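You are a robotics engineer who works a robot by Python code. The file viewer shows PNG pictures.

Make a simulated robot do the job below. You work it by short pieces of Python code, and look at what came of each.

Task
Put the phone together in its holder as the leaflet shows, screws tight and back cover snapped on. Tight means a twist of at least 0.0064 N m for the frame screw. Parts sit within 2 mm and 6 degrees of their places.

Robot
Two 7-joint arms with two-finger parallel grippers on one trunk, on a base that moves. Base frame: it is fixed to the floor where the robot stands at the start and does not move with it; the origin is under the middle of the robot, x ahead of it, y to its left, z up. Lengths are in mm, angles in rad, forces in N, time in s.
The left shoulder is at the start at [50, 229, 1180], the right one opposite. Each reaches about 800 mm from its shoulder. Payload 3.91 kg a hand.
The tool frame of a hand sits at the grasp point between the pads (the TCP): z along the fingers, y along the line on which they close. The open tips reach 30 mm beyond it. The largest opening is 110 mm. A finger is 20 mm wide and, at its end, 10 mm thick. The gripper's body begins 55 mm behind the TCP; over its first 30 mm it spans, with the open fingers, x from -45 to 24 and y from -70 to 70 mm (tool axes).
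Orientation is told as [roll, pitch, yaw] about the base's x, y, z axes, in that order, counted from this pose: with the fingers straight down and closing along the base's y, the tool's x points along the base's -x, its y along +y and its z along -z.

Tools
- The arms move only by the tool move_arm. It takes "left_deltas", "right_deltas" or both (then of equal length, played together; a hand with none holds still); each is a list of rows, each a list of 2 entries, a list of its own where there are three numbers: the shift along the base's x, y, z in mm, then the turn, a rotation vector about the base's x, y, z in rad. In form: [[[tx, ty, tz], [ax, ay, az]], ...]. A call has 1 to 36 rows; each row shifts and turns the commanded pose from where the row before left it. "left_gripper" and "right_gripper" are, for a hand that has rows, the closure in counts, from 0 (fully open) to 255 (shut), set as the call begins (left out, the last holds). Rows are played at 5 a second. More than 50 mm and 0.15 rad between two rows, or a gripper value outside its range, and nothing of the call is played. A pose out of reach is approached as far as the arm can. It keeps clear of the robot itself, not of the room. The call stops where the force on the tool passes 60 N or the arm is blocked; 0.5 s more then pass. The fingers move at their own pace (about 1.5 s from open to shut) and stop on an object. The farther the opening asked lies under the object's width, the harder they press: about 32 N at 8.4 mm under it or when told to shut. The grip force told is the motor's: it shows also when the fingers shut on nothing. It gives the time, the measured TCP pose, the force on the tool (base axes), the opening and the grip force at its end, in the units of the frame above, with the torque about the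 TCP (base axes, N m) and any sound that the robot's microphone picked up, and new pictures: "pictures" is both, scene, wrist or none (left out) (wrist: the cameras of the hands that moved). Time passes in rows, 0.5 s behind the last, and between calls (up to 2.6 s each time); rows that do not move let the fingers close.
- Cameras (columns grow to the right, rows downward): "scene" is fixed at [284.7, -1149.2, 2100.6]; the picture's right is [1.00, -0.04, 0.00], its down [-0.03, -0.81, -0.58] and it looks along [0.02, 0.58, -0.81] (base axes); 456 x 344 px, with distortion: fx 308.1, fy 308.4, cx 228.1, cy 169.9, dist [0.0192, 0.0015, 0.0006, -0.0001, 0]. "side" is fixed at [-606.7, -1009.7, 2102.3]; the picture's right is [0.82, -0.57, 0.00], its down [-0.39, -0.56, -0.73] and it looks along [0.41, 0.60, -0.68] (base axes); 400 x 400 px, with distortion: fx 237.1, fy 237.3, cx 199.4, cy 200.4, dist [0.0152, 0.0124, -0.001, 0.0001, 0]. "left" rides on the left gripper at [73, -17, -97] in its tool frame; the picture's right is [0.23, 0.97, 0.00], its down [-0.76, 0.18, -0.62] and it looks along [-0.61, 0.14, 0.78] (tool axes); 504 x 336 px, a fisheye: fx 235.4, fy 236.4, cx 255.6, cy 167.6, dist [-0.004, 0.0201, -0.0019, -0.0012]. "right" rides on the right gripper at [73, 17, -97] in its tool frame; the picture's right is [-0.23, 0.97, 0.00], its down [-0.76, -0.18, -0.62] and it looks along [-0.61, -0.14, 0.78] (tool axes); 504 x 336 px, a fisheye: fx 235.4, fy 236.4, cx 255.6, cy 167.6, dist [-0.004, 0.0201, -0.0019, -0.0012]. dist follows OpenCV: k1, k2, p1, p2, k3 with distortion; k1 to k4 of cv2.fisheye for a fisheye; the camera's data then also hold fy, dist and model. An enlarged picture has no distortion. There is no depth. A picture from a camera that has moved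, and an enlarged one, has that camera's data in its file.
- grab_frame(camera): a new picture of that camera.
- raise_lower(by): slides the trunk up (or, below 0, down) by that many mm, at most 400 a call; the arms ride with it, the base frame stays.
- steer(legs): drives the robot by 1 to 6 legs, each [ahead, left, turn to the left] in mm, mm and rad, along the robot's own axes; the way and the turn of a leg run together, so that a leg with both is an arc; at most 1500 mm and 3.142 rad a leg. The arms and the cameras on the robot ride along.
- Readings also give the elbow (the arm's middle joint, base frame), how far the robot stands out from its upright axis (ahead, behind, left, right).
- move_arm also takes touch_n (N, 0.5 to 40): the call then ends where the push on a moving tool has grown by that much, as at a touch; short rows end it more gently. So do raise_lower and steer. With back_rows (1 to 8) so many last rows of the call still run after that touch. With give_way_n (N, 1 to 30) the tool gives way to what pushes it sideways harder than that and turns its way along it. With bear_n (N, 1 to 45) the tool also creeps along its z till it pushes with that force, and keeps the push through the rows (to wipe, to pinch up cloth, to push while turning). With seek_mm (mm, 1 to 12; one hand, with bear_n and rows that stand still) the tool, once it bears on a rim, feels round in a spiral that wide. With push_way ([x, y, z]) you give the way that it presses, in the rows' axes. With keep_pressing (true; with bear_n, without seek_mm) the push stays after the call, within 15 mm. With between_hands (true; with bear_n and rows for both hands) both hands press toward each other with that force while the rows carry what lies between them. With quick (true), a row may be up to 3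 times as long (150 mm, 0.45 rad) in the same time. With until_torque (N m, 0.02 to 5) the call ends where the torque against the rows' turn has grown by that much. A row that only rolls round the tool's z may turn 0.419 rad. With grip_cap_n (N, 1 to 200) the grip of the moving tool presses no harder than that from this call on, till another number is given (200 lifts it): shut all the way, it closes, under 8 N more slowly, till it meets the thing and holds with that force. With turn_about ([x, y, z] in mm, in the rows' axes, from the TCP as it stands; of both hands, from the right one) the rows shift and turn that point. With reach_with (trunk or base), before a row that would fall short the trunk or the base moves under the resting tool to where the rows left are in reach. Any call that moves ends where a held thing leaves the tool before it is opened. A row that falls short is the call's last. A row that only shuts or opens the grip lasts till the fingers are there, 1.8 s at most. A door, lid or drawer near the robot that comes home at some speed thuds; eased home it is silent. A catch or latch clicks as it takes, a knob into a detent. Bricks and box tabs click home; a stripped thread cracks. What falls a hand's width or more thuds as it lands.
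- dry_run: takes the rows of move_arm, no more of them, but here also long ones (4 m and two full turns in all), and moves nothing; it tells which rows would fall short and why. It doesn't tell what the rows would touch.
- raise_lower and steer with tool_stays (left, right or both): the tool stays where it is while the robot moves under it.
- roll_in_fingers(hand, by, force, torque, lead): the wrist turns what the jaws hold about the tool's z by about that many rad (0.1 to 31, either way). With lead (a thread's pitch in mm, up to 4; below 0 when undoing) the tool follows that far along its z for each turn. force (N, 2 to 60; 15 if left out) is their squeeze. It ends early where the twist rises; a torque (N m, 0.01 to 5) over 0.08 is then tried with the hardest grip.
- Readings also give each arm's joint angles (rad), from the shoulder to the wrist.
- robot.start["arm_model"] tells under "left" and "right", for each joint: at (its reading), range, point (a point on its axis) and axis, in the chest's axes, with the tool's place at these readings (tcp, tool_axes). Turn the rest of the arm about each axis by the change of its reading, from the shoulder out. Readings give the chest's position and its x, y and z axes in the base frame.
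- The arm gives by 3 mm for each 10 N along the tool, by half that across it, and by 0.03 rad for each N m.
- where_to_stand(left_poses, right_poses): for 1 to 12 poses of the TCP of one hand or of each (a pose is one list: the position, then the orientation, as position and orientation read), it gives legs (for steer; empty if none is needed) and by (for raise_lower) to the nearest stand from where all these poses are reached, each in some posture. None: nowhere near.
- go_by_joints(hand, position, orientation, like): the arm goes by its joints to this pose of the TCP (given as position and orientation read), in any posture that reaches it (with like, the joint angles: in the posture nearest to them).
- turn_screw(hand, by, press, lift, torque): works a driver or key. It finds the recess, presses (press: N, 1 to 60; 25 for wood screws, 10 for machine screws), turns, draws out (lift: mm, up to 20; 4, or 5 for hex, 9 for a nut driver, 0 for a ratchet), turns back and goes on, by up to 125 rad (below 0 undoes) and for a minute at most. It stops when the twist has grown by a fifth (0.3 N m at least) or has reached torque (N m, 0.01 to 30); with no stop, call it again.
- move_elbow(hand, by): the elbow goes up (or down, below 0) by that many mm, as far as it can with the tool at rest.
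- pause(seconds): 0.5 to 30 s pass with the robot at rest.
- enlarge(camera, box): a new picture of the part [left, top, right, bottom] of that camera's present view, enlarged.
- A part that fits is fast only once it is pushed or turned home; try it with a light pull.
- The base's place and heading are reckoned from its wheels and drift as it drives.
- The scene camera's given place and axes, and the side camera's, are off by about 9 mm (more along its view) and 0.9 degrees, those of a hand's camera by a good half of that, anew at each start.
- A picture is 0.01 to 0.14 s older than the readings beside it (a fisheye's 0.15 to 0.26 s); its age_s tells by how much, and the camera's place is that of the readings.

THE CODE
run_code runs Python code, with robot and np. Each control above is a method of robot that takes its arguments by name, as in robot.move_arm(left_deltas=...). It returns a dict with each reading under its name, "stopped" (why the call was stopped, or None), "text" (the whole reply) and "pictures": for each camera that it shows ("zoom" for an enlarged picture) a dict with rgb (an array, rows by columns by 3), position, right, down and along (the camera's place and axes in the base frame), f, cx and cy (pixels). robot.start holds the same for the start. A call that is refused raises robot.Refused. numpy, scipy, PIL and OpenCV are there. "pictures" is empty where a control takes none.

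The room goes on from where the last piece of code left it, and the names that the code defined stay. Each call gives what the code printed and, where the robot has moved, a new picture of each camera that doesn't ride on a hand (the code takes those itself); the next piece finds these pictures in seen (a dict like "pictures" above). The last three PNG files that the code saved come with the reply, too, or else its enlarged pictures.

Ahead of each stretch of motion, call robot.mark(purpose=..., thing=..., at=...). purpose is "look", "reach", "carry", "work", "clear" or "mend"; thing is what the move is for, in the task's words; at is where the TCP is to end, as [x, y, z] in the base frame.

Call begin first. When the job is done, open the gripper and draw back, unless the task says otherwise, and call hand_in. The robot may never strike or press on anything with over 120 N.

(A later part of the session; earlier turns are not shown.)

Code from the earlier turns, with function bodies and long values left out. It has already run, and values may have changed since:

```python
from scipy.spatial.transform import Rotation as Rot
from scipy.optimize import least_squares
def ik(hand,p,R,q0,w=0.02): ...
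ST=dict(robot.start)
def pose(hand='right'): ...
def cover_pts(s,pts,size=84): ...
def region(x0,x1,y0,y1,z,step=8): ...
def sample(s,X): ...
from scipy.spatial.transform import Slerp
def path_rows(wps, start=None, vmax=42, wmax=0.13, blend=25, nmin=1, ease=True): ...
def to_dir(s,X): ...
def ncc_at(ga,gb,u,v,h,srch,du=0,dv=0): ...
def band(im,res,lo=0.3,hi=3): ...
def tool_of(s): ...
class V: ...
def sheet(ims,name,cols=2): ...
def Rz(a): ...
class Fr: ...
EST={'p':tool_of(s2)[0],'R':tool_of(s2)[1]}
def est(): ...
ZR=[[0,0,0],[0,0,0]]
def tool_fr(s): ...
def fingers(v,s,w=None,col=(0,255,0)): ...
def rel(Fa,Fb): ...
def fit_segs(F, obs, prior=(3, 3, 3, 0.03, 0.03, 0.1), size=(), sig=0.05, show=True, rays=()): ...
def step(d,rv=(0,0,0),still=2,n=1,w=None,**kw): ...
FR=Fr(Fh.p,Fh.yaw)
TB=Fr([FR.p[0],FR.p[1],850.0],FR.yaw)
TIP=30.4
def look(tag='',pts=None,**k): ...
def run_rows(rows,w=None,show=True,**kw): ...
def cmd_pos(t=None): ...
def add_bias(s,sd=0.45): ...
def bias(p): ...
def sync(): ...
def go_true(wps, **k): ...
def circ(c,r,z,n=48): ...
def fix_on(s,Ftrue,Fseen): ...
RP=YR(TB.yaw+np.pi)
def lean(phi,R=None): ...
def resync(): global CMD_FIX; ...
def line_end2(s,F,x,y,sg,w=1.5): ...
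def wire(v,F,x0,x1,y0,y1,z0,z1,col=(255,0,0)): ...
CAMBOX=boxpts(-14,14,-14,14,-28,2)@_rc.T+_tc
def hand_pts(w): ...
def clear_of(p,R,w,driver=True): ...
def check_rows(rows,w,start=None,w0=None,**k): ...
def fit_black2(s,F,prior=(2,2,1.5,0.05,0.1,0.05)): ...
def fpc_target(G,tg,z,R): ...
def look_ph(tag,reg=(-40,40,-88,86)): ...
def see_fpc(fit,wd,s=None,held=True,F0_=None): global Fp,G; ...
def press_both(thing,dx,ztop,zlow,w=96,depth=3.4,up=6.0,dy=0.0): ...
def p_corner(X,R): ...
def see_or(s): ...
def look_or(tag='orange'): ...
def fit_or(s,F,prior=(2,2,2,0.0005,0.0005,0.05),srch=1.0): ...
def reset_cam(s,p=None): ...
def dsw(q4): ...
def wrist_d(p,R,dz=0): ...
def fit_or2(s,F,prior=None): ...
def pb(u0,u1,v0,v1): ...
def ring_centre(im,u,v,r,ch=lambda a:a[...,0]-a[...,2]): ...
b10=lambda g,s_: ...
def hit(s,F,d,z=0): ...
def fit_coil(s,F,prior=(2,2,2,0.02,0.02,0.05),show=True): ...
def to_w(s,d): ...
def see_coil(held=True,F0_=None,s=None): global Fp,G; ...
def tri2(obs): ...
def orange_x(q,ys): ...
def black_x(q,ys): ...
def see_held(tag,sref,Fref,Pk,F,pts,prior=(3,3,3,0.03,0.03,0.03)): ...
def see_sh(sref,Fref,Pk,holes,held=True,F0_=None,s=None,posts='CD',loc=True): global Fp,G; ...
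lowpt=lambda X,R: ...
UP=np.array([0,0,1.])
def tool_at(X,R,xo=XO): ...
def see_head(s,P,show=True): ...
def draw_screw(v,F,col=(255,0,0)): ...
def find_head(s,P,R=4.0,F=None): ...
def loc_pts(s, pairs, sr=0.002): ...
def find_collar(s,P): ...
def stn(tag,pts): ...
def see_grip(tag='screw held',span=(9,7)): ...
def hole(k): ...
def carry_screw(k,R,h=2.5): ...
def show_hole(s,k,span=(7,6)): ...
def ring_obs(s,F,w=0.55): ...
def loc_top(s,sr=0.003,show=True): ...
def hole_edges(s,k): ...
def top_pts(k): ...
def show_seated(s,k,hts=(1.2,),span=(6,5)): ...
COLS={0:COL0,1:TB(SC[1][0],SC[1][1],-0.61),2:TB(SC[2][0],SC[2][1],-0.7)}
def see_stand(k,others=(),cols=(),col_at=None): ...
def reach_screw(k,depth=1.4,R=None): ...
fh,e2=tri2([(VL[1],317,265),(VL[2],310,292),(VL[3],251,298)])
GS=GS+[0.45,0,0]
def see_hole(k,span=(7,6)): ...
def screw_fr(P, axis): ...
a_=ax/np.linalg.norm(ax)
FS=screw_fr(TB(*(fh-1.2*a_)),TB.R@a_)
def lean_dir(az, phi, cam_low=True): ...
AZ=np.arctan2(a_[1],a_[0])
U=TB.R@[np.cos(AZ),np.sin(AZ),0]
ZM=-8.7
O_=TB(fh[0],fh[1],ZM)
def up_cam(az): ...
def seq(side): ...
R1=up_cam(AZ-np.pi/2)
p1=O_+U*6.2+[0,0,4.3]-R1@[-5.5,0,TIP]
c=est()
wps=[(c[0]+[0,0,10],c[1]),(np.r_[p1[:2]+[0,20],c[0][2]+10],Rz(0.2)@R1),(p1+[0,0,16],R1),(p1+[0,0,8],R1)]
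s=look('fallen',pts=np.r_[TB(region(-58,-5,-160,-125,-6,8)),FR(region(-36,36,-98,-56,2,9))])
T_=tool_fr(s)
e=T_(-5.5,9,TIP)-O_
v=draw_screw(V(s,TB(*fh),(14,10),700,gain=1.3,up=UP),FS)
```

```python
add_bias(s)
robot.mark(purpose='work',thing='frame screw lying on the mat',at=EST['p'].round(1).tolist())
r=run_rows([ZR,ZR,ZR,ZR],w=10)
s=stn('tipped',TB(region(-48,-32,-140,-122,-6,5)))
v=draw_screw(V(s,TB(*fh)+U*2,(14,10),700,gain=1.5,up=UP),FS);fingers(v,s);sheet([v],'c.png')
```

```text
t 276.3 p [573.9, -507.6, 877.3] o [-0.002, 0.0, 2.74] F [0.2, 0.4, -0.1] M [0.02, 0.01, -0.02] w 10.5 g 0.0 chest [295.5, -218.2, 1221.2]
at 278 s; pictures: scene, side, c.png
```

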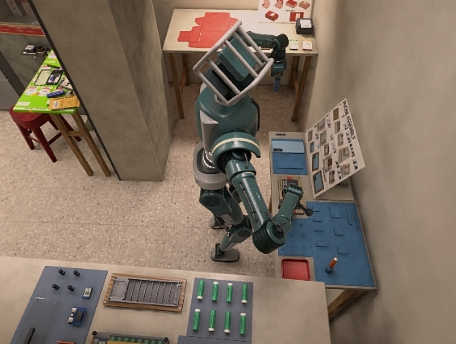

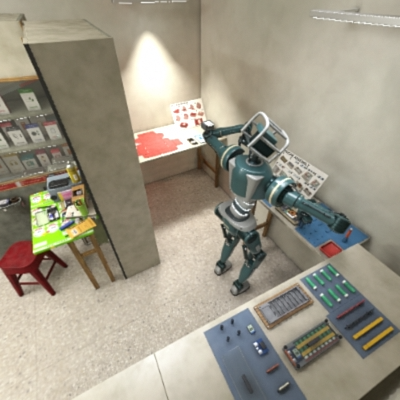

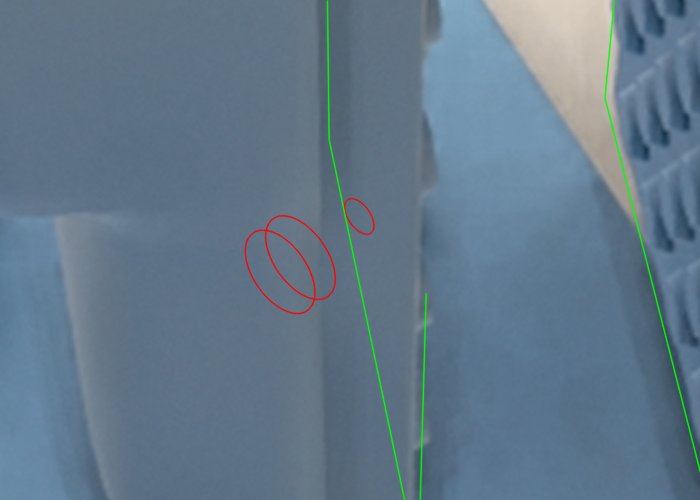

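```python
sync();c=est();R2u=lean_dir(AZ,np.radians(12));p2u=O_+U*2.0+[0,0,14]-R2u@[9.8,0,TIP]
robot.mark(purpose='reach',thing='frame screw lying on the mat',at=p2u.round(1).tolist())
run_rows([[[0,0,4.0],[0,0,0]],[[0,0,6.0],[0,0,0]]]);sync();c=est()
wps=[(p2u,R2u)];check_rows(path_rows(wps,start=c),10.5)
r=go_true(wps,still=3)
s=stn('lying',np.r_[TB(region(-60,-25,-155,-118,-6,6)),TB(region(-59,-49,-193,-183,0,5))]);sL=s
b3,_=find_collar(s,COLS[3]);print(TB.inv(b3)-TB.inv(COLS[3]))
v=draw_screw(V(s,TB(*fh)+U*2,(22,18),900,gain=1.4,up=U),FS);fingers(v,s);v.line(Fr(COLS[3],0)(circ((0,0),0.85,0)));sheet([v],'c.png')
```

```text
t 278.8 p [573.5, -507.7, 886.9] o [0.0, 0.0, 2.74] F [0.0, 0.5, -0.1] M [-0.02, -0.01, 0.01] w 10.5 g 0.1 chest [295.5, -218.1, 1221.2]  
clear: driver, its stand, leaflet, wall, lowest z [158.1 188.4 152.9 248.1   4.1] at [4 4 1 0 5] of 13
t 282.1 p [567.0, -506.4, 889.2] o [-0.003, -0.206, 1.166] F [0.2, -1.1, 0.1] M [0.01, 0.01, -0.01] w 10.5 g 0.1 chest [295.5, -218.2, 1221.2]  
[-0.322 -0.227  0.   ]
at 282 s; pictures: scene, side, c.png
```

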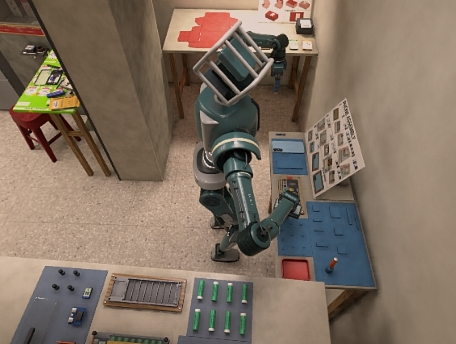

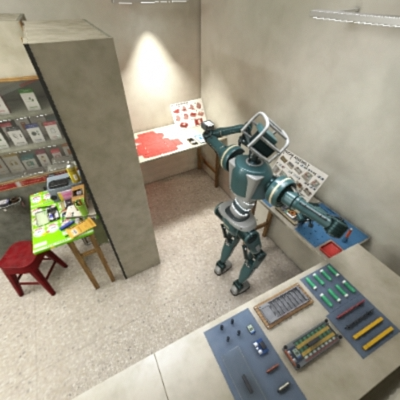

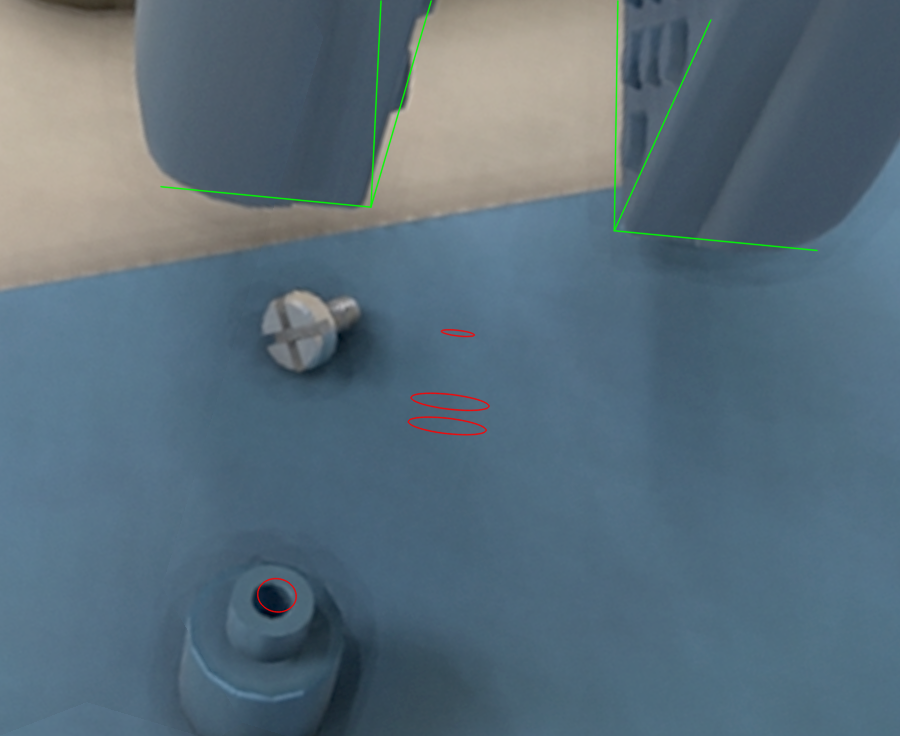

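```python
def loc_cols(s,ks,extra=(),sr=0.002):
    prs=[];d=np.zeros(3)
    for k in ks:
        if sample(s,np.array([[COLS[k]]]))[1].all():
            P,c_=find_collar(s,COLS[k]+d);d=P-COLS[k];prs.append((COLS[k],P));print('  collar',k,c_)
    loc_pts(s,prs+list(extra),sr)
cover_pts(s,FR(region(-40,36,-100,-56,2,9)))
s2=look('lying2',pts=np.r_[TB(region(-58,-40,-150,-120,-6,6)),FR(region(-40,36,-100,-56,2,9)),TB(region(-59,-49,-193,-183,0,5))])
print('by landmarks',[ (TB.inv(find_collar(s2,COLS[k])[0])-TB.inv(COLS[k])).round(2) for k in(3,0)])
loc_cols(s,(3,0));print(tool_of(s)[0],tool_of(s2)[0])
Pq=TB(*fh)+U*4.5+np.cross([0,0,1],U)*7
vq=V(s,Pq,(6,5),900,gain=1.4,up=UP);sheet([vq,V(s2,Pq,(6,5),900,gain=1.4,up=UP)],'c.png')
```

```text
few landmarks 2
   vs expected [-1.87  0.73  1.11 -3.84 -0.58 -4.39]
by landmarks [array([-1.96,  0.92,  0.  ]), array([-1.87,  0.61,  0.  ])]
  collar 3 [-0.322 -0.227  0.862  0.012]
  collar 0 [0.167 0.031 0.861 0.011]
  n 0 2 med res 0.005 out 0 sd [0.05 0.05 0.16] [2.  2.  1.1] dsize []
  fix Fr([-0.24 -0.17 -0.07], yaw 0.0034, up [0. 0.])
[ 568.205 -508.282  887.462] [ 565.979 -507.64   888.489]
at 282 s; pictures: c.png
```

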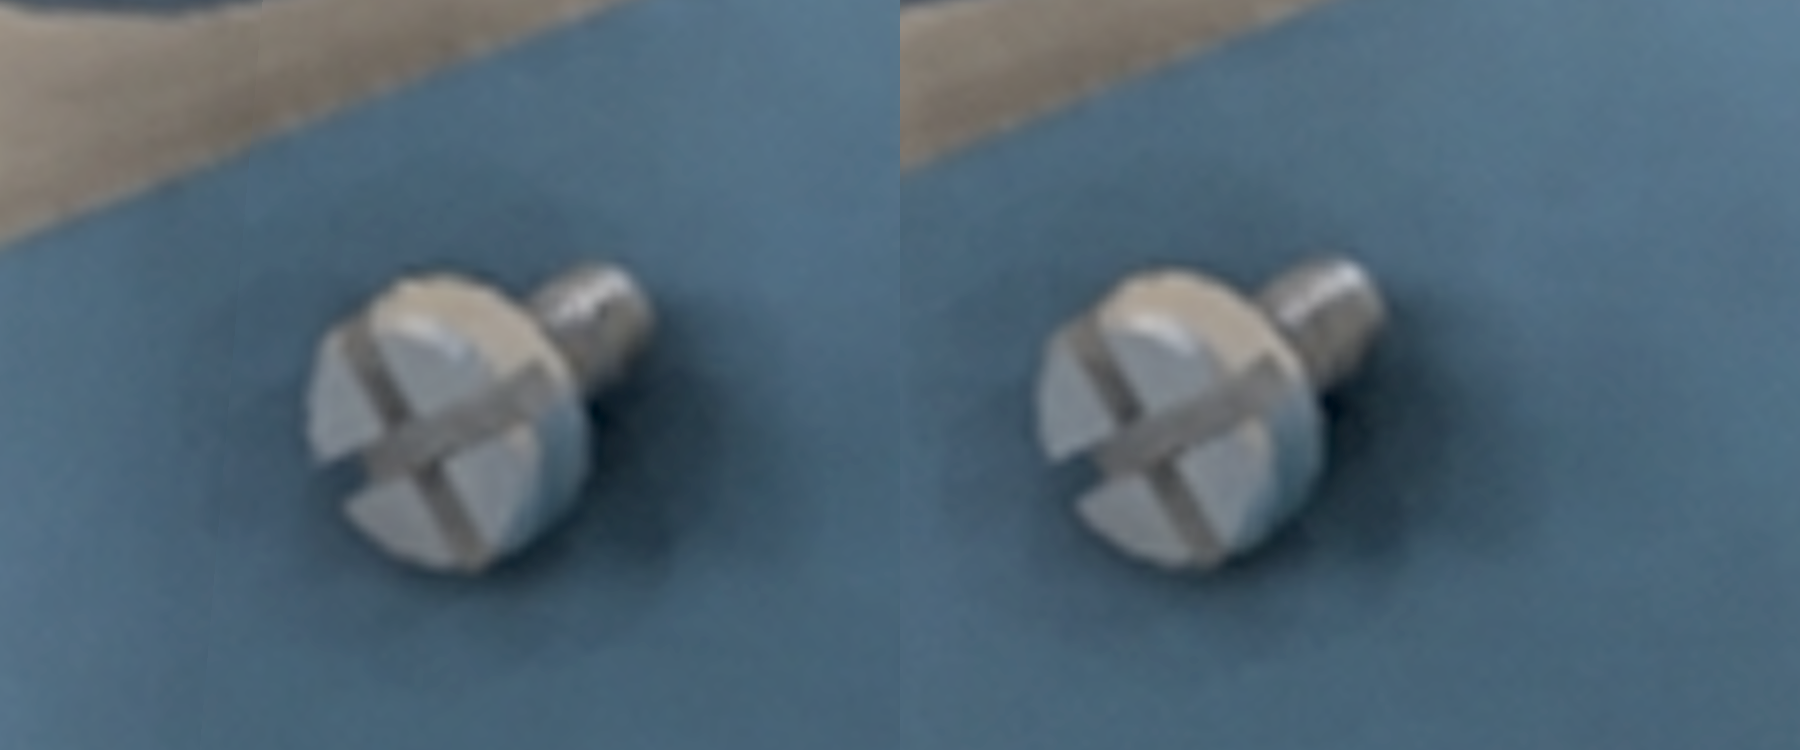

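```python
EST['p'],EST['R']=tool_of(sL);s=sL
def lying(x,y,az,t=np.radians(19)):
    a=TB.R@[np.cos(az)*np.cos(t),np.sin(az)*np.cos(t),-np.sin(t)];return screw_fr(TB(x,y,ZM+1.9*np.cos(t))-1.2*a,a)
d1=vq.dir(422,438);d2=vq.dir(603,310)
q=least_squares(lambda v:np.r_[to_dir(s,lying(*v)(0,0,0))-d1,to_dir(s,lying(*v)(0,0,-4.45))-d2,(v[3]-np.radians(19))*2e-3]*150,[-47,-128,0.7,0.33]);print(q.x[:2],np.degrees(q.x[2:]),q.fun.round(2))
FS=lying(*q.x);sheet([draw_screw(V(s,Pq,(6,5),900,gain=1.4,up=UP),FS)],'c.png');AZ2=q.x[2];LY=q.x.copy()
def pick_pose(az,phi):
    R=lean_dir(az,phi);u=TB.R@[np.cos(az),np.sin(az),0];hc=FS(0,0,-0.6);K=np.r_[hc[:2],TB(0,0,ZM+0.25)[2]]+u*0.1
    return K-R@[9.8,-0.1,TIP],R
for az in(AZ2,AZ2+0.15):
  for ph in(48,52):
    p2,R2=pick_pose(az,np.radians(ph));P=TB.inv(CAMBOX@R2.T+p2);H=TB.inv(hand_pts(8.5)@R2.T+p2);dst=np.hypot(H[:,0]+54.1,H[:,1]+145.8);near=H[dst<4.5]
    R3=lean_dir(np.pi/2,np.radians(-10));p3=hole('A')+[0,0,2]-R3@[7,0,TIP]
    p,R=pose();rows=[]
    for q_,R_ in[(p2+[0,0,12],R2),(p2,R2),(p2+[0,0,25],R2),(p3+[0,0,20],R3),(p3,R3)]: rows.append([(q_-p).tolist(),Rot.from_matrix(R_@R.T).as_rotvec().tolist()]);p,R=q_,R_
    print(np.degrees(az).round(),ph,'cam low',P[P[:,2].argmin()].round(),'over stand',near[:,2].min().round(1) if len(near) else None,'head in tool',Fr(p2,R=R2).inv(FS(0,0,-0.6)).round(1),robot.dry_run(right_deltas=rows)['text'])
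```

```text
[ -46.166 -127.713] [27.539 21.595] [ 0.   -0.   -0.   -0.    0.    0.    0.01]
28.0 48 cam low [-176. -186.   15.] over stand 3.0 head in tool [ 8.6 -0.1 29.2] right hand would fall short: row 4 (row 4: joint 4 at its end (1 is at the shoulder); short by 203.0 mm and 1.222 rad; another posture of the arm reaches the last pose; with reach_with the robot looks for a place from which the rows are in reach)
28.0 52 cam low [-178. -187.    5.] over stand 2.1 head in tool [ 8.5 -0.1 29.3] right hand would fall short: row 4 (row 4: joint 4 at its end (1 is at the shoulder); short by 188.0 mm and 1.152 rad; another posture of the arm reaches the last pose; with reach_with the robot looks for a place from which the rows are in reach)
36.0 48 cam low [-166. -205.   15.] over stand 3.0 head in tool [ 8.6 -0.1 29.2] every row is in reach
36.0 52 cam low [-167. -206.    5.] over stand 2.1 head in tool [ 8.5 -0.1 29.3] every row is in reach
at 282 s; pictures: scene, side, c.png
```

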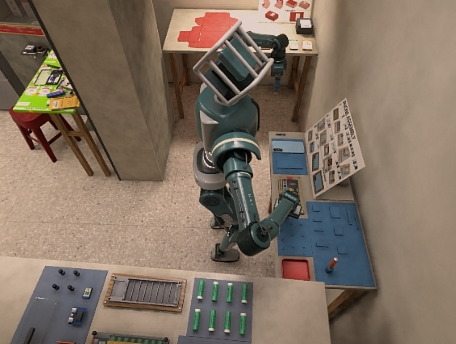

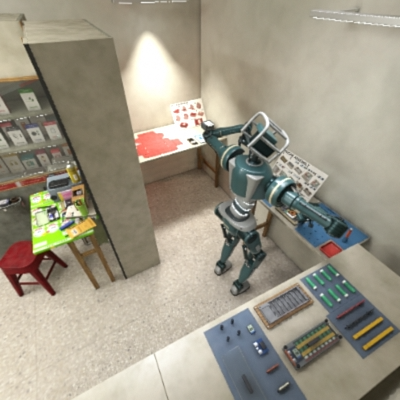

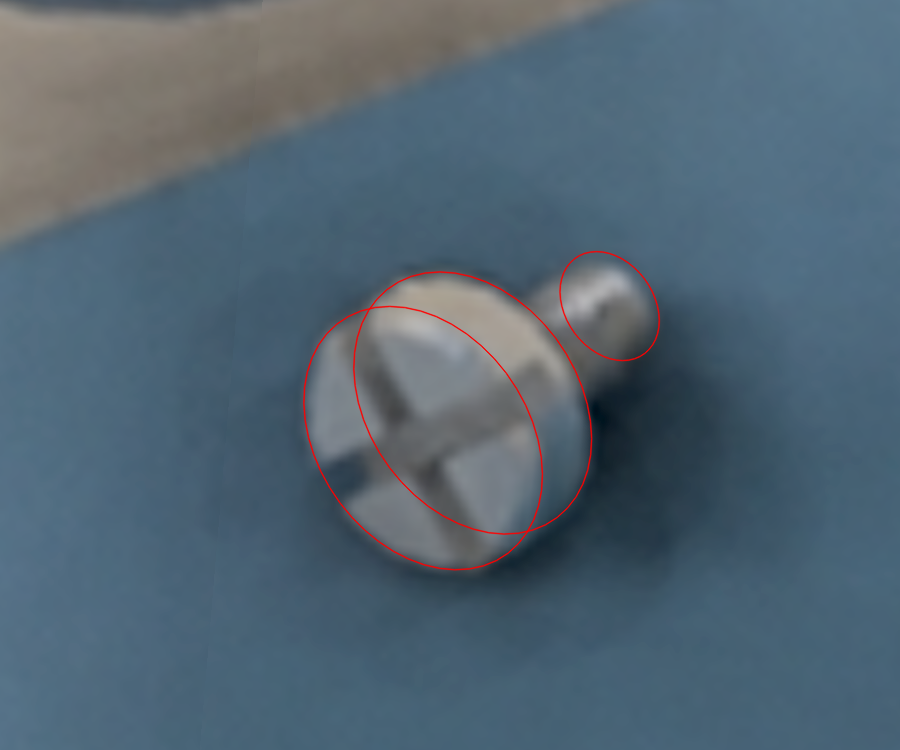

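```python
def dry(wps):
    p,R=pose();e=EST['p']-p;rows=[]
    for q_,R_ in wps: rows.append([(q_-e-p).tolist(),Rot.from_matrix(R_@R.T).as_rotvec().tolist()]);p,R=q_-e,R_
    return robot.dry_run(right_deltas=rows)['text']
for az,ph in((AZ2,56),(AZ2,54),(AZ2+0.07,56)):
    p2,R2=pick_pose(az,np.radians(ph));H=TB.inv(hand_pts(8.5)@R2.T+p2);dst=np.hypot(H[:,0]+54.1,H[:,1]+145.8)
    for az3 in(az,np.radians(50),np.radians(70)):
        R3=lean_dir(az3,np.radians(-9));p3=hole('A')+[0,0,2]-R3@[7,0,TIP]
        print(np.degrees([az,az3]).round(),ph,dry([(p2+[0,0,12],R2),(p2,R2),(p2+[0,0,25],R2),(p3+[0,0,20],R3),(p3,R3)]))
print(ST['right_joint angles'])
q0=np.array(ST['right_joint angles']);ch=np.array(ST['chest position']);Rc_=Rz(0.008)
p2,R2=pick_pose(AZ2,np.radians(56))
for f in np.linspace(0,1,6):
    R_=Slerp([0,1],Rot.from_matrix([EST['R'],R2]))(f).as_matrix();p_=EST['p']*(1-f)+(p2+[0,0,8])*f;q0,a,b,pts=ik('right',Rc_.T@(p_-ch),Rc_.T@R_,q0);print(q0.round(2),round(a,1),(pts[3]+ch).round())
print(TB.inv(hand_pts(8.5)@R2.T+p2)[:,2].min(), 'table edge?',)
```

```text
[28. 28.] 56 right hand would fall short: row 4, 5 (row 4: joint 4 at its end (1 is at the shoulder); short by 201.0 mm and 0.942 rad; another posture of the arm reaches the last pose; with reach_with the robot looks for a place from which the rows are in reach)
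[28. 50.] 56 right hand would fall short: row 4, 5 (row 4: joint 4 at its end (1 is at the shoulder); short by 199.0 mm and 0.96 rad; another posture of the arm reaches the last pose; with reach_with the robot looks for a place from which the rows are in reach)
[28. 70.] 56 right hand would fall short: row 4, 5 (row 4: joint 4 at its end (1 is at the shoulder); short by 193.0 mm and 1.047 rad; another posture of the arm reaches the last pose; with reach_with the robot looks for a place from which the rows are in reach)
[28. 28.] 54 right hand would fall short: row 4, 5 (row 4: joint 4 at its end (1 is at the shoulder); short by 205.0 mm and 0.925 rad; another posture of the arm reaches the last pose; with reach_with the robot looks for a place from which the rows are in reach)
[28. 50.] 54 right hand would fall short: row 4, 5 (row 4: joint 4 at its end (1 is at the shoulder); short by 205.0 mm and 0.977 rad; another posture of the arm reaches the last pose; with reach_with the robot looks for a place from which the rows are in reach)
[28. 70.] 54 right hand would fall short: row 4, 5 (row 4: joint 4 at its end (1 is at the shoulder); short by 201.0 mm and 1.065 rad; another posture of the arm reaches the last pose; with reach_with the robot looks for a place from which the rows are in reach)
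[32. 32.] 56 right hand would fall short: row 4, 5 (row 4: joint 4 at its end (1 is at the shoulder); short by 192.0 mm and 0.89 rad; another posture of the arm reaches the last pose; with reach_with the robot looks for a place from which the rows are in reach)
[32. 50.] 56 right hand would fall short: row 4, 5 (row 4: joint 4 at its end (1 is at the shoulder); short by 185.0 mm and 0.873 rad; another posture of the arm reaches the last pose; with reach_with the robot looks for a place from which the rows are in reach)
[32. 70.] 56 right hand would fall short: row 4, 5 (row 4: joint 6, 7 at its end (1 is at the shoulder); short by 65.0 mm and 0.349 rad; another posture of the arm reaches the last pose; with reach_with the robot looks for a place from which the rows are in reach)
[1.114, 1.511, -1.738, 2.358, -2.014, 0.965, 2.913]
[ 1.11  1.52 -1.74  2.36 -2.01  0.96  2.91] 0.0 [ 377. -756. 1202.]
[ 1.82  1.68 -2.52  2.39 -2.11  0.77  2.95] 3.6 [ 327. -757. 1200.]
[ 1.76  1.86 -2.52  2.4  -2.18  0.6   2.95] 8.9 [ 273. -748. 1191.]
[ 1.68  1.99 -2.52  2.39 -2.21  0.4   2.95] 17.0 [ 232. -735. 1192.]
[ 1.59  2.07 -2.52  2.37 -2.18  0.16  2.95] 28.5 [ 208. -725. 1202.]
[ 1.18  1.65 -2.52  2.33 -1.23 -0.68  2.16] 0.1 [ 327. -757. 1211.]
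-8.61580751451106 table edge?
at 282 s; pictures: scene, side
```

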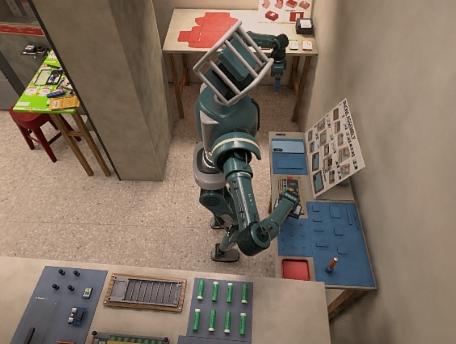

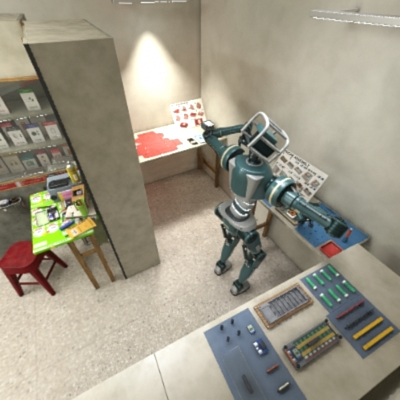

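```python
p2,R2=pick_pose(AZ2,np.radians(56));K2=p2+R2@[9.8,-0.1,TIP]
def at_K(K,az,ph): R=lean_dir(np.radians(az),np.radians(ph));return (K-R@[9.8,-0.1,TIP],R)
KA=hole('A')+[0,0,3]
for vin in((72,50),(60,45),(55,35),(80,50)):
  for vout in((72,50),(60,40),(85,45)):
    print(vin,vout,dry([at_K(K2+[0,0,18],*vin),(p2+[0,0,12],R2),(p2,R2),(p2+[0,0,15],R2),at_K(K2+[0,15,28],*vout),at_K(KA+[0,0,18],90,-9),at_K(KA,90,-9)])[:130])
```

```text
(72, 50) (72, 50) every row is in reach
(72, 50) (60, 40) every row is in reach
(72, 50) (85, 45) every row is in reach
(60, 45) (72, 50) every row is in reach
(60, 45) (60, 40) every row is in reach
(60, 45) (85, 45) every row is in reach
(55, 35) (72, 50) every row is in reach
(55, 35) (60, 40) every row is in reach
(55, 35) (85, 45) every row is in reach
(80, 50) (72, 50) every row is in reach
(80, 50) (60, 40) every row is in reach
(80, 50) (85, 45) every row is in reach
at 282 s; pictures: scene, side
```

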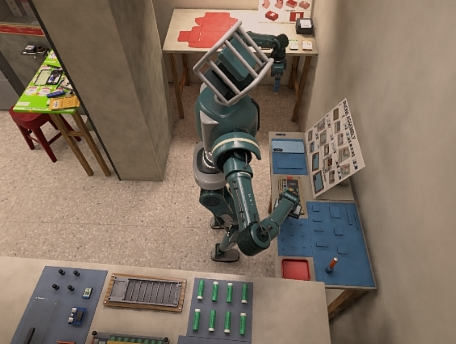

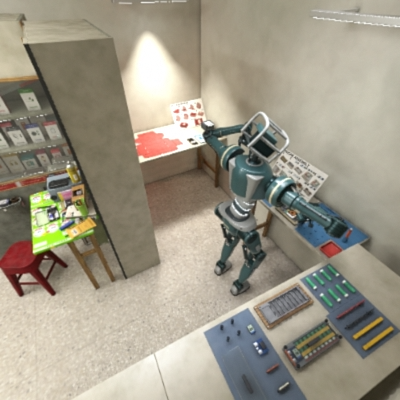

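```python
add_bias(sL);sync();c=est()
wps=[at_K(K2+[0,-3,17],65,45),(p2+[0,0,14],R2),(p2+[0,0,9],R2)]
check_rows(path_rows(wps,start=c,blend=4),10.5)
robot.mark(purpose='reach',thing='frame screw lying on the mat',at=p2.round(1).tolist())
r=go_true(wps,tail=(p2+[0,0,5],[0.6,0.4]),still=3,blend=4);print(r['right_joint angles'],r['right_elbow'])
s=stn('lean',np.r_[TB(region(-60,-5,-155,-118,-5,6)),FR(region(-45,36,-100,-56,3,9))]);sG=s
v=draw_screw(V(s,FS.p,(26,12),1500,gain=1.4,up=UP),FS);fingers(v,s);v.line(Fr(COLS[3],0)(circ((0,0),1.8,0)));v.line(Fr(COLS[3],0)(circ((0,0),3.4,-8.2)))
v2=V(s,FS.p+[10,20,0],(90,30),1500,gain=1.3,up=UP)
for k in 'CD': v2.line(Fr(hole(k),0)(circ((0,0),1.9,2.55)))
sheet([v,v2],'c.png',cols=1)
```

```text
clear: driver, its stand, leaflet, wall, lowest z [187.  193.9 157.1 294.4   0.4] at [ 2  4  0  0 10] of 11
t 288.5 p [543.4, -511.1, 873.6] o [0.001, -0.982, 0.4] F [0.0, 0.0, 0.0] M [0.0, 0.01, 0.0] w 10.5 g 0.1 chest [294.8, -219.7, 1223.5]  
[-0.838, -0.051, 0.557, 2.325, -1.929, 0.962, 2.033] [127.3, -445.1, 1004.0]
at 289 s; pictures: scene, side, c.png
```

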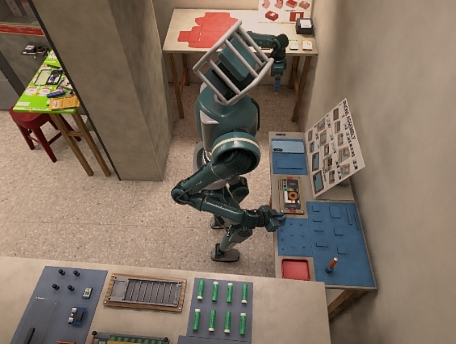

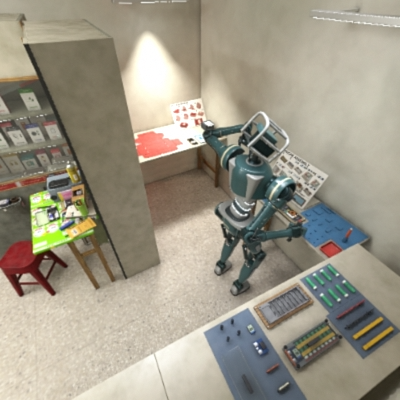

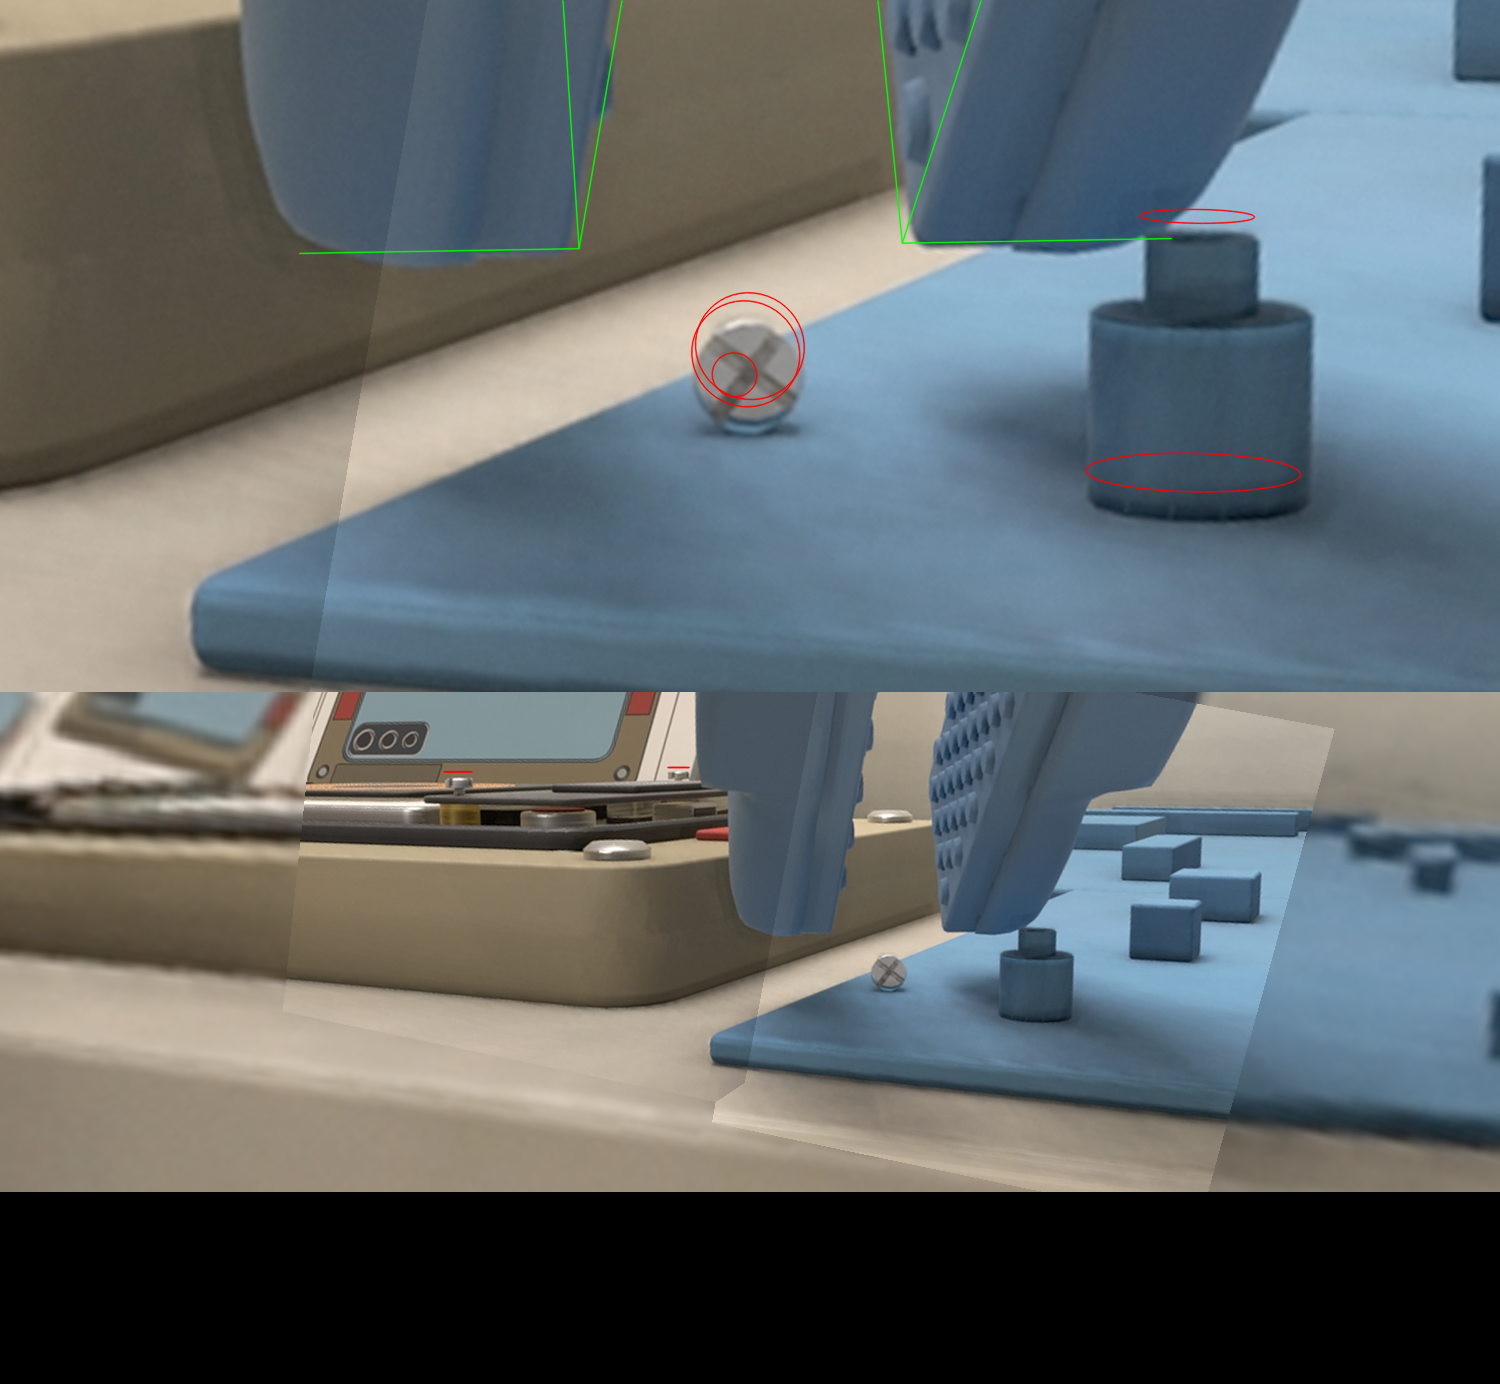

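```python
LM={'c3':COLS[3],'c0':COLS[0],'c1':COLS[1],'D':hole('D')+[0.15,0,2.55],'C':hole('C')+[0,0,2.55],'S':FS.p}
def lm_views(s,LM):
    cover_pts(s,np.concatenate([[P+[0,0,z] for z in(-3,3)] for P in LM.values()]))
    VW={k:V(s,P,(5,4),500,gain=1.3,up=UP) for k,P in LM.items()};sheet([V(s,P,(5,4),500,gain=1.3,up=UP).dot(P) for k,P in LM.items()],'c.png',cols=3);return VW
VW=lm_views(s,LM)
```

```text
at 289 s; pictures: c.png
```

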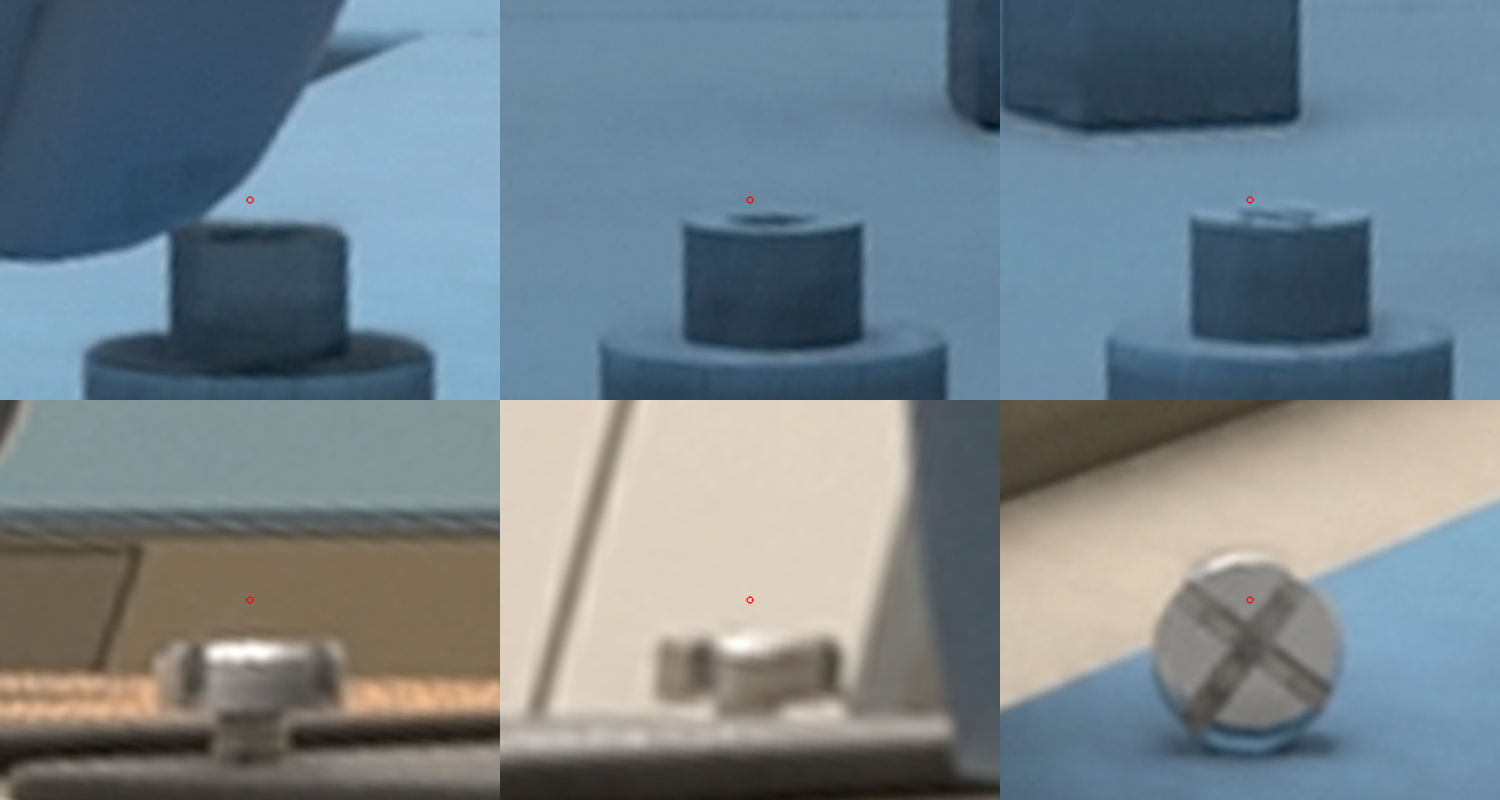

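```python
def loc_px(s,LM,VW,px,sr=0.003):
    c0=np.mean([LM[k] for k in px],0);O=Fr(c0,0);rays=[(s,LM[k]-c0,VW[k].dir(*px[k])) for k in px]
    F,_=fit_segs(O,[],(3,3,3,sr,sr,sr*1.5),rays=rays,sig=0.08);fix_on(s,O,F);print('fix',rel(O,F))
    print({k:round(float(np.linalg.norm(to_dir(s,LM[k])-d)*140),2) for k,(_,_,d) in zip(px,rays)})
loc_px(s,LM,VW,{'c3':(260,232),'c0':(273,219),'c1':(281,215),'D':(250,245),'C':(248,239),'S':(249,245)})
T_=tool_fr(s);u2=TB.R@[np.cos(AZ2),np.sin(AZ2),0];l2=np.cross([0,0,1],u2)
def K_err(s):
    T_=tool_fr(s);e=T_(9.8,-0.1,TIP)-K2;print('K from wanted: along %.2f lateral %.2f up %.2f'%(e@u2,e@l2,e[2]),'head mid in tool',T_.inv(FS(0,0,-0.6)).round(2),'axis',(T_.R.T@-FS.R[:,2]).round(3));return e
e=K_err(s)
```

```text
n 0 6 med res 0.017 out 0 sd [0.12 0.04 0.04] [0.8 1.3 1. ] dsize []
fix Fr([-0.72 -0.31 -0.58], yaw -0.0006, up [-0.001  0.004])
{'c3': 0.01, 'c0': 0.11, 'c1': 0.0, 'D': 0.11, 'C': 0.03, 'S': 0.23}
K from wanted: along 0.90 lateral 0.17 up 5.71 head mid in tool [13.66 -0.28 31.77] axis [-0.209 -0.008  0.978]
at 289 s; pictures: none, as the robot has not moved
```

```python
add_bias(s);d=-0.6*u2-0.1*l2
r=run_rows([[(d+[0,0,-2.6]).tolist(),[0,0,0]],[[0,0,-1.7],[0,0,0]],[[0,0,-1.0],[0,0,0]],ZR,ZR,ZR]);print(r.get('right_mean force'))
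sref_=sG
def loc_patch(s,sref,LM,keys,h=2.6,srch=2.0,sr=0.003):
    px={};VW={}
    for k in keys:
        a=V(sref,LM[k]-[0,0,0.8],(5,5),250,gain=1.0,up=UP);b=V(s,LM[k]-[0,0,0.8],(5,5),250,gain=1.0,up=UP);ga=band(a.im,0.04,0.1,1.0);gb=band(b.im,0.04,0.1,1.0)
        m=ncc_at(ga,gb,125,125,int(h/0.04),int(srch/0.04))
        if m and m[2]>0.6: VW[k]=b;px[k]=(m[0],m[1])
    print({k:np.round(v,1).tolist() for k,v in px.items()});loc_px(s,{k:LM[k]-[0,0,0.8] for k in px},VW,px,sr)
def look_lean(keys=('c0','c1','D','C','S')):
    s=stn('lean',np.concatenate([[P+[0,0,z] for z in(-3,3)] for P in LM.values()]+[TB(region(-58,-36,-140,-118,-7,6))]));loc_patch(s,sref_,LM,keys);e=K_err(s)
    v=draw_screw(V(s,FS.p,(22,9),1400,gain=1.4,up=UP),FS);fingers(v,s);sheet([v],'c.png');return s
s=look_lean()
```

```text
t 289.8 p [541.8, -513.9, 868.7] o [0.001, -0.982, 0.4] F [-0.4, -0.9, -0.2] M [-0.02, -0.01, 0.05] w 10.5 g 0.0 chest [294.7, -219.7, 1223.5]  
[0.08, 0.28, -0.15]
{'c0': [107.6, 131.3], 'c1': [106.9, 130.5], 'S': [115.1, 138.2]}
  n 0 3 med res 0.022 out 0 sd [0.16 0.07 0.05] [1.2 3.  3.2] dsize []
fix Fr([ 0.49  0.57 -0.4 ], yaw -0.0009, up [0.001 0.003])
{'c0': 0.08, 'c1': 0.02, 'S': 0.05}
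K from wanted: along -0.43 lateral -0.34 up 0.98 head mid in tool [ 8.98  0.24 30.25] axis [-0.208 -0.008  0.978]
at 290 s; pictures: scene, side, c.png
```

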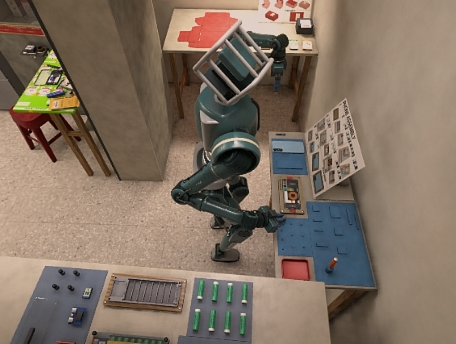

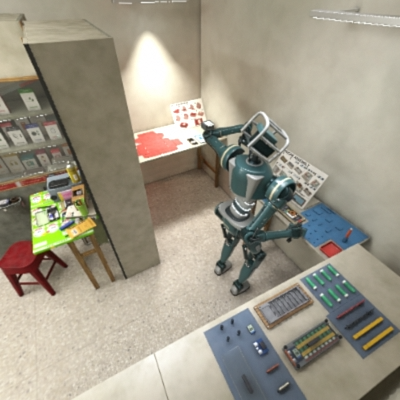

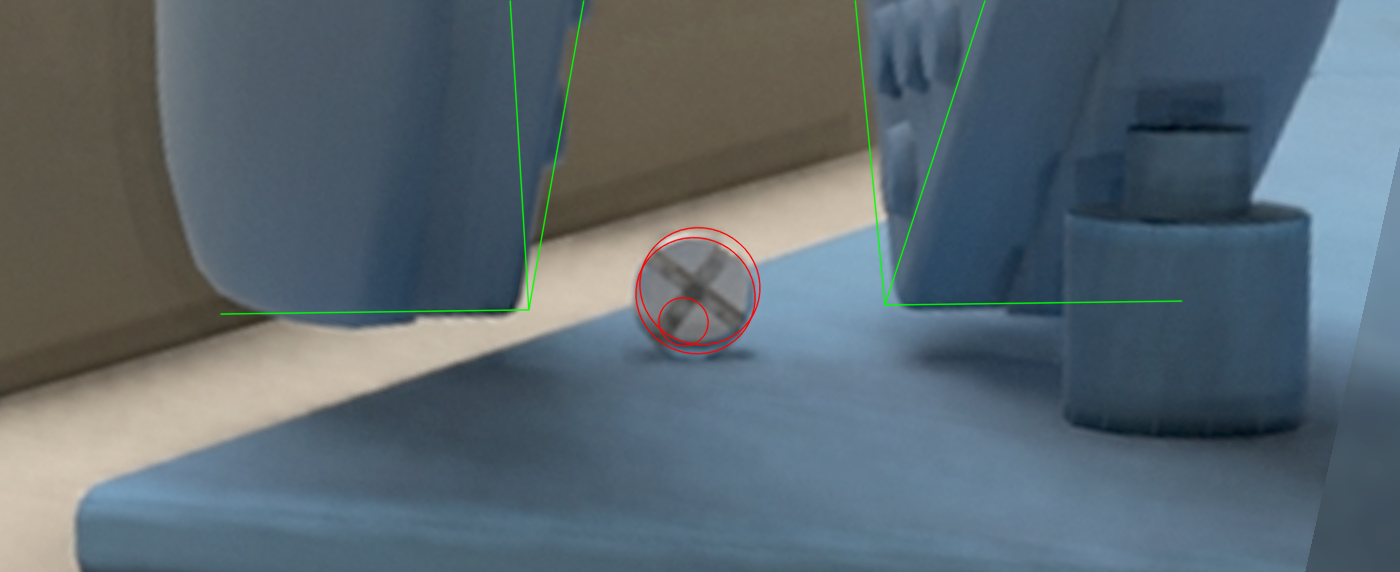

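```python
r=step(0.65*u2+0.35*l2+[0,0,-0.9],still=3);print(r.get('right_mean force'))
s=stn('lean',TB(region(-58,-36,-140,-118,-7,6)));VW=lm_views(s,LM)
v=V(s,FS.p,(22,9),1400,gain=1.4,up=UP);sheet([v],'d.png')
```

```text
t 290.7 p [541.7, -511.2, 867.5] o [0.001, -0.984, 0.4] F [-2.4, -0.3, 2.2] M [-0.01, 0.01, 0.02] w 10.2 g 0.0 chest [294.4, -219.5, 1223.5]  
[-2.18, -0.46, 2.9]
at 291 s; pictures: scene, side, c.png, d.png
```

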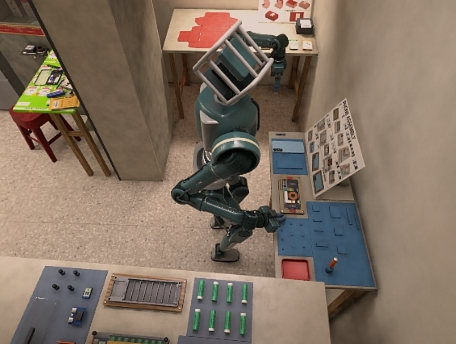

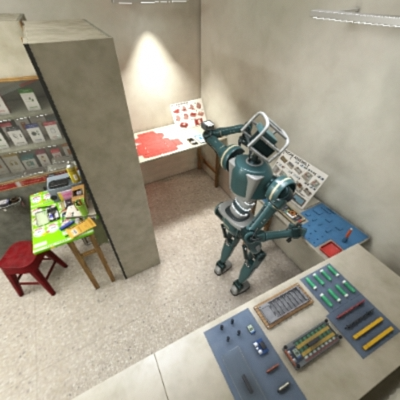

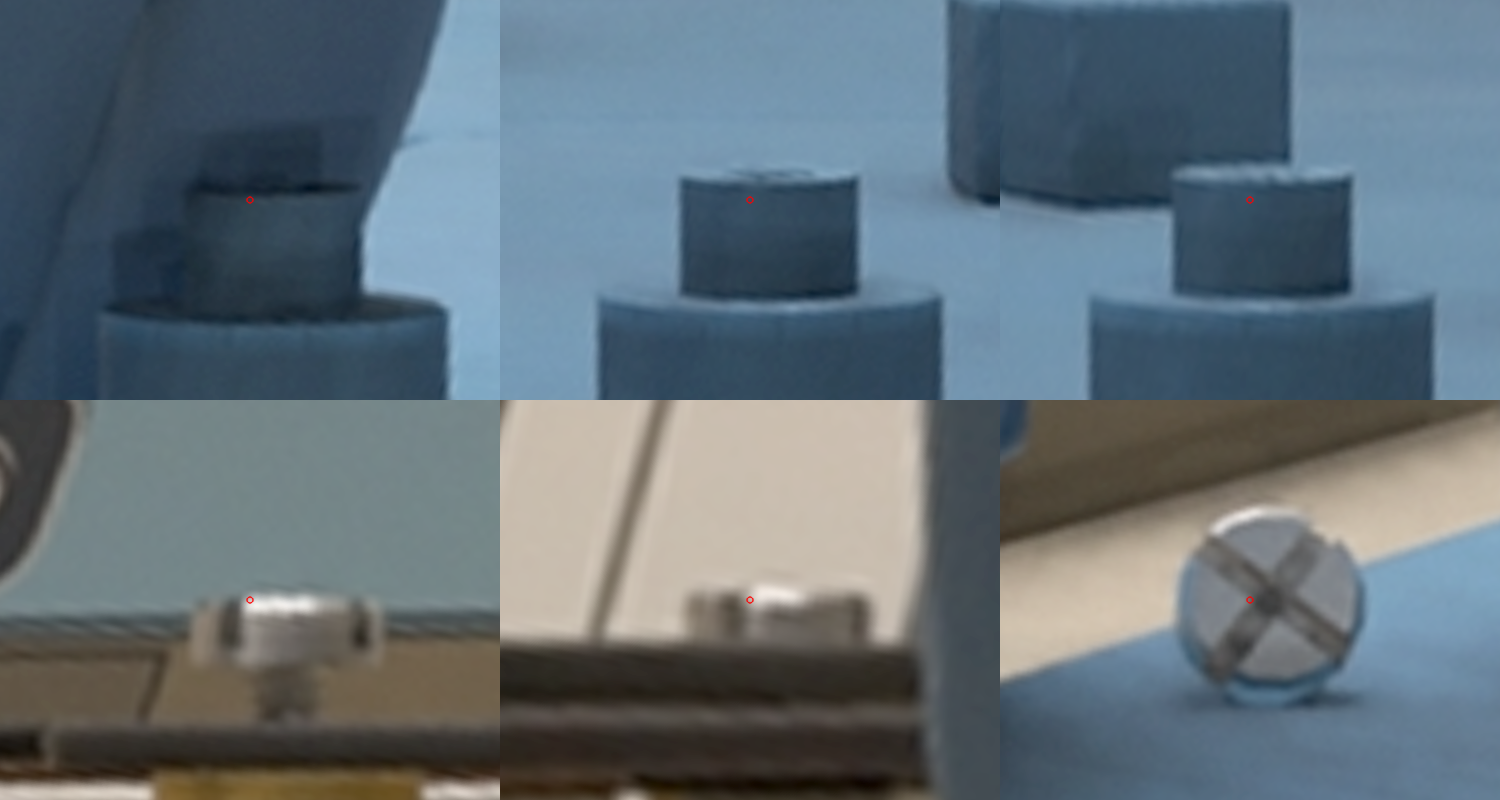

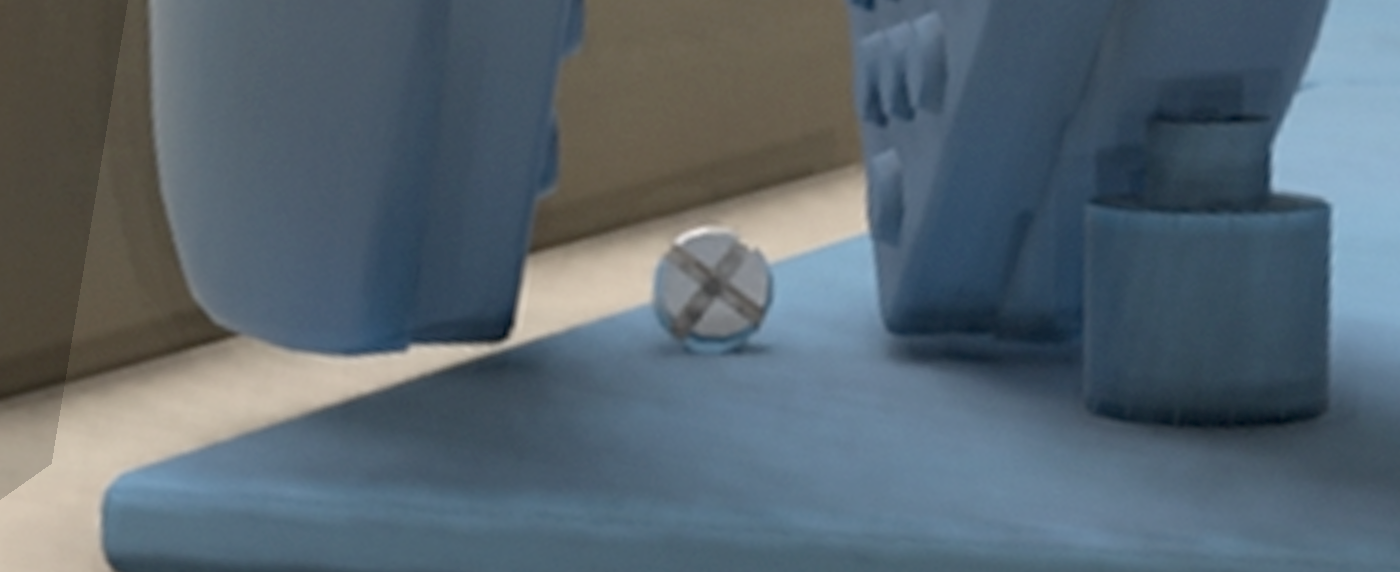

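```python
import inspect
loc_px(s,LM,VW,{'c3':(275,188),'c0':(270,177),'c1':(263,173),'D':(286,198),'C':(279,193),'S':(270,197)})
e=K_err(s)
v=draw_screw(V(s,FS(0,0,-2),(16,12),700,gain=1.8,up=UP),FS)
sheet([v,V(s,FS(0,0,-2),(16,12),700,gain=1.8,up=UP)],'c.png')
print(GS,EST['p'],cmd_pos())
```

```text
n 0 6 med res 0.023 out 0 sd [0.12 0.04 0.04] [0.8 1.3 0.9] dsize []
fix Fr([ 0.37 -0.45  0.24], yaw -0.0010, up [-0.001  0.003])
{'c3': 0.04, 'c0': 0.07, 'c1': 0.02, 'D': 0.09, 'C': 0.03, 'S': 0.22}
K from wanted: along 0.05 lateral 0.51 up -0.13 head mid in tool [ 8.33 -0.6  29.24] axis [-0.208 -0.008  0.978]
[ 6.771 -0.1   28.31 ] [ 542.398 -514.054  866.718] [ 541.158 -513.65   866.91 ]
at 291 s; pictures: c.png
```

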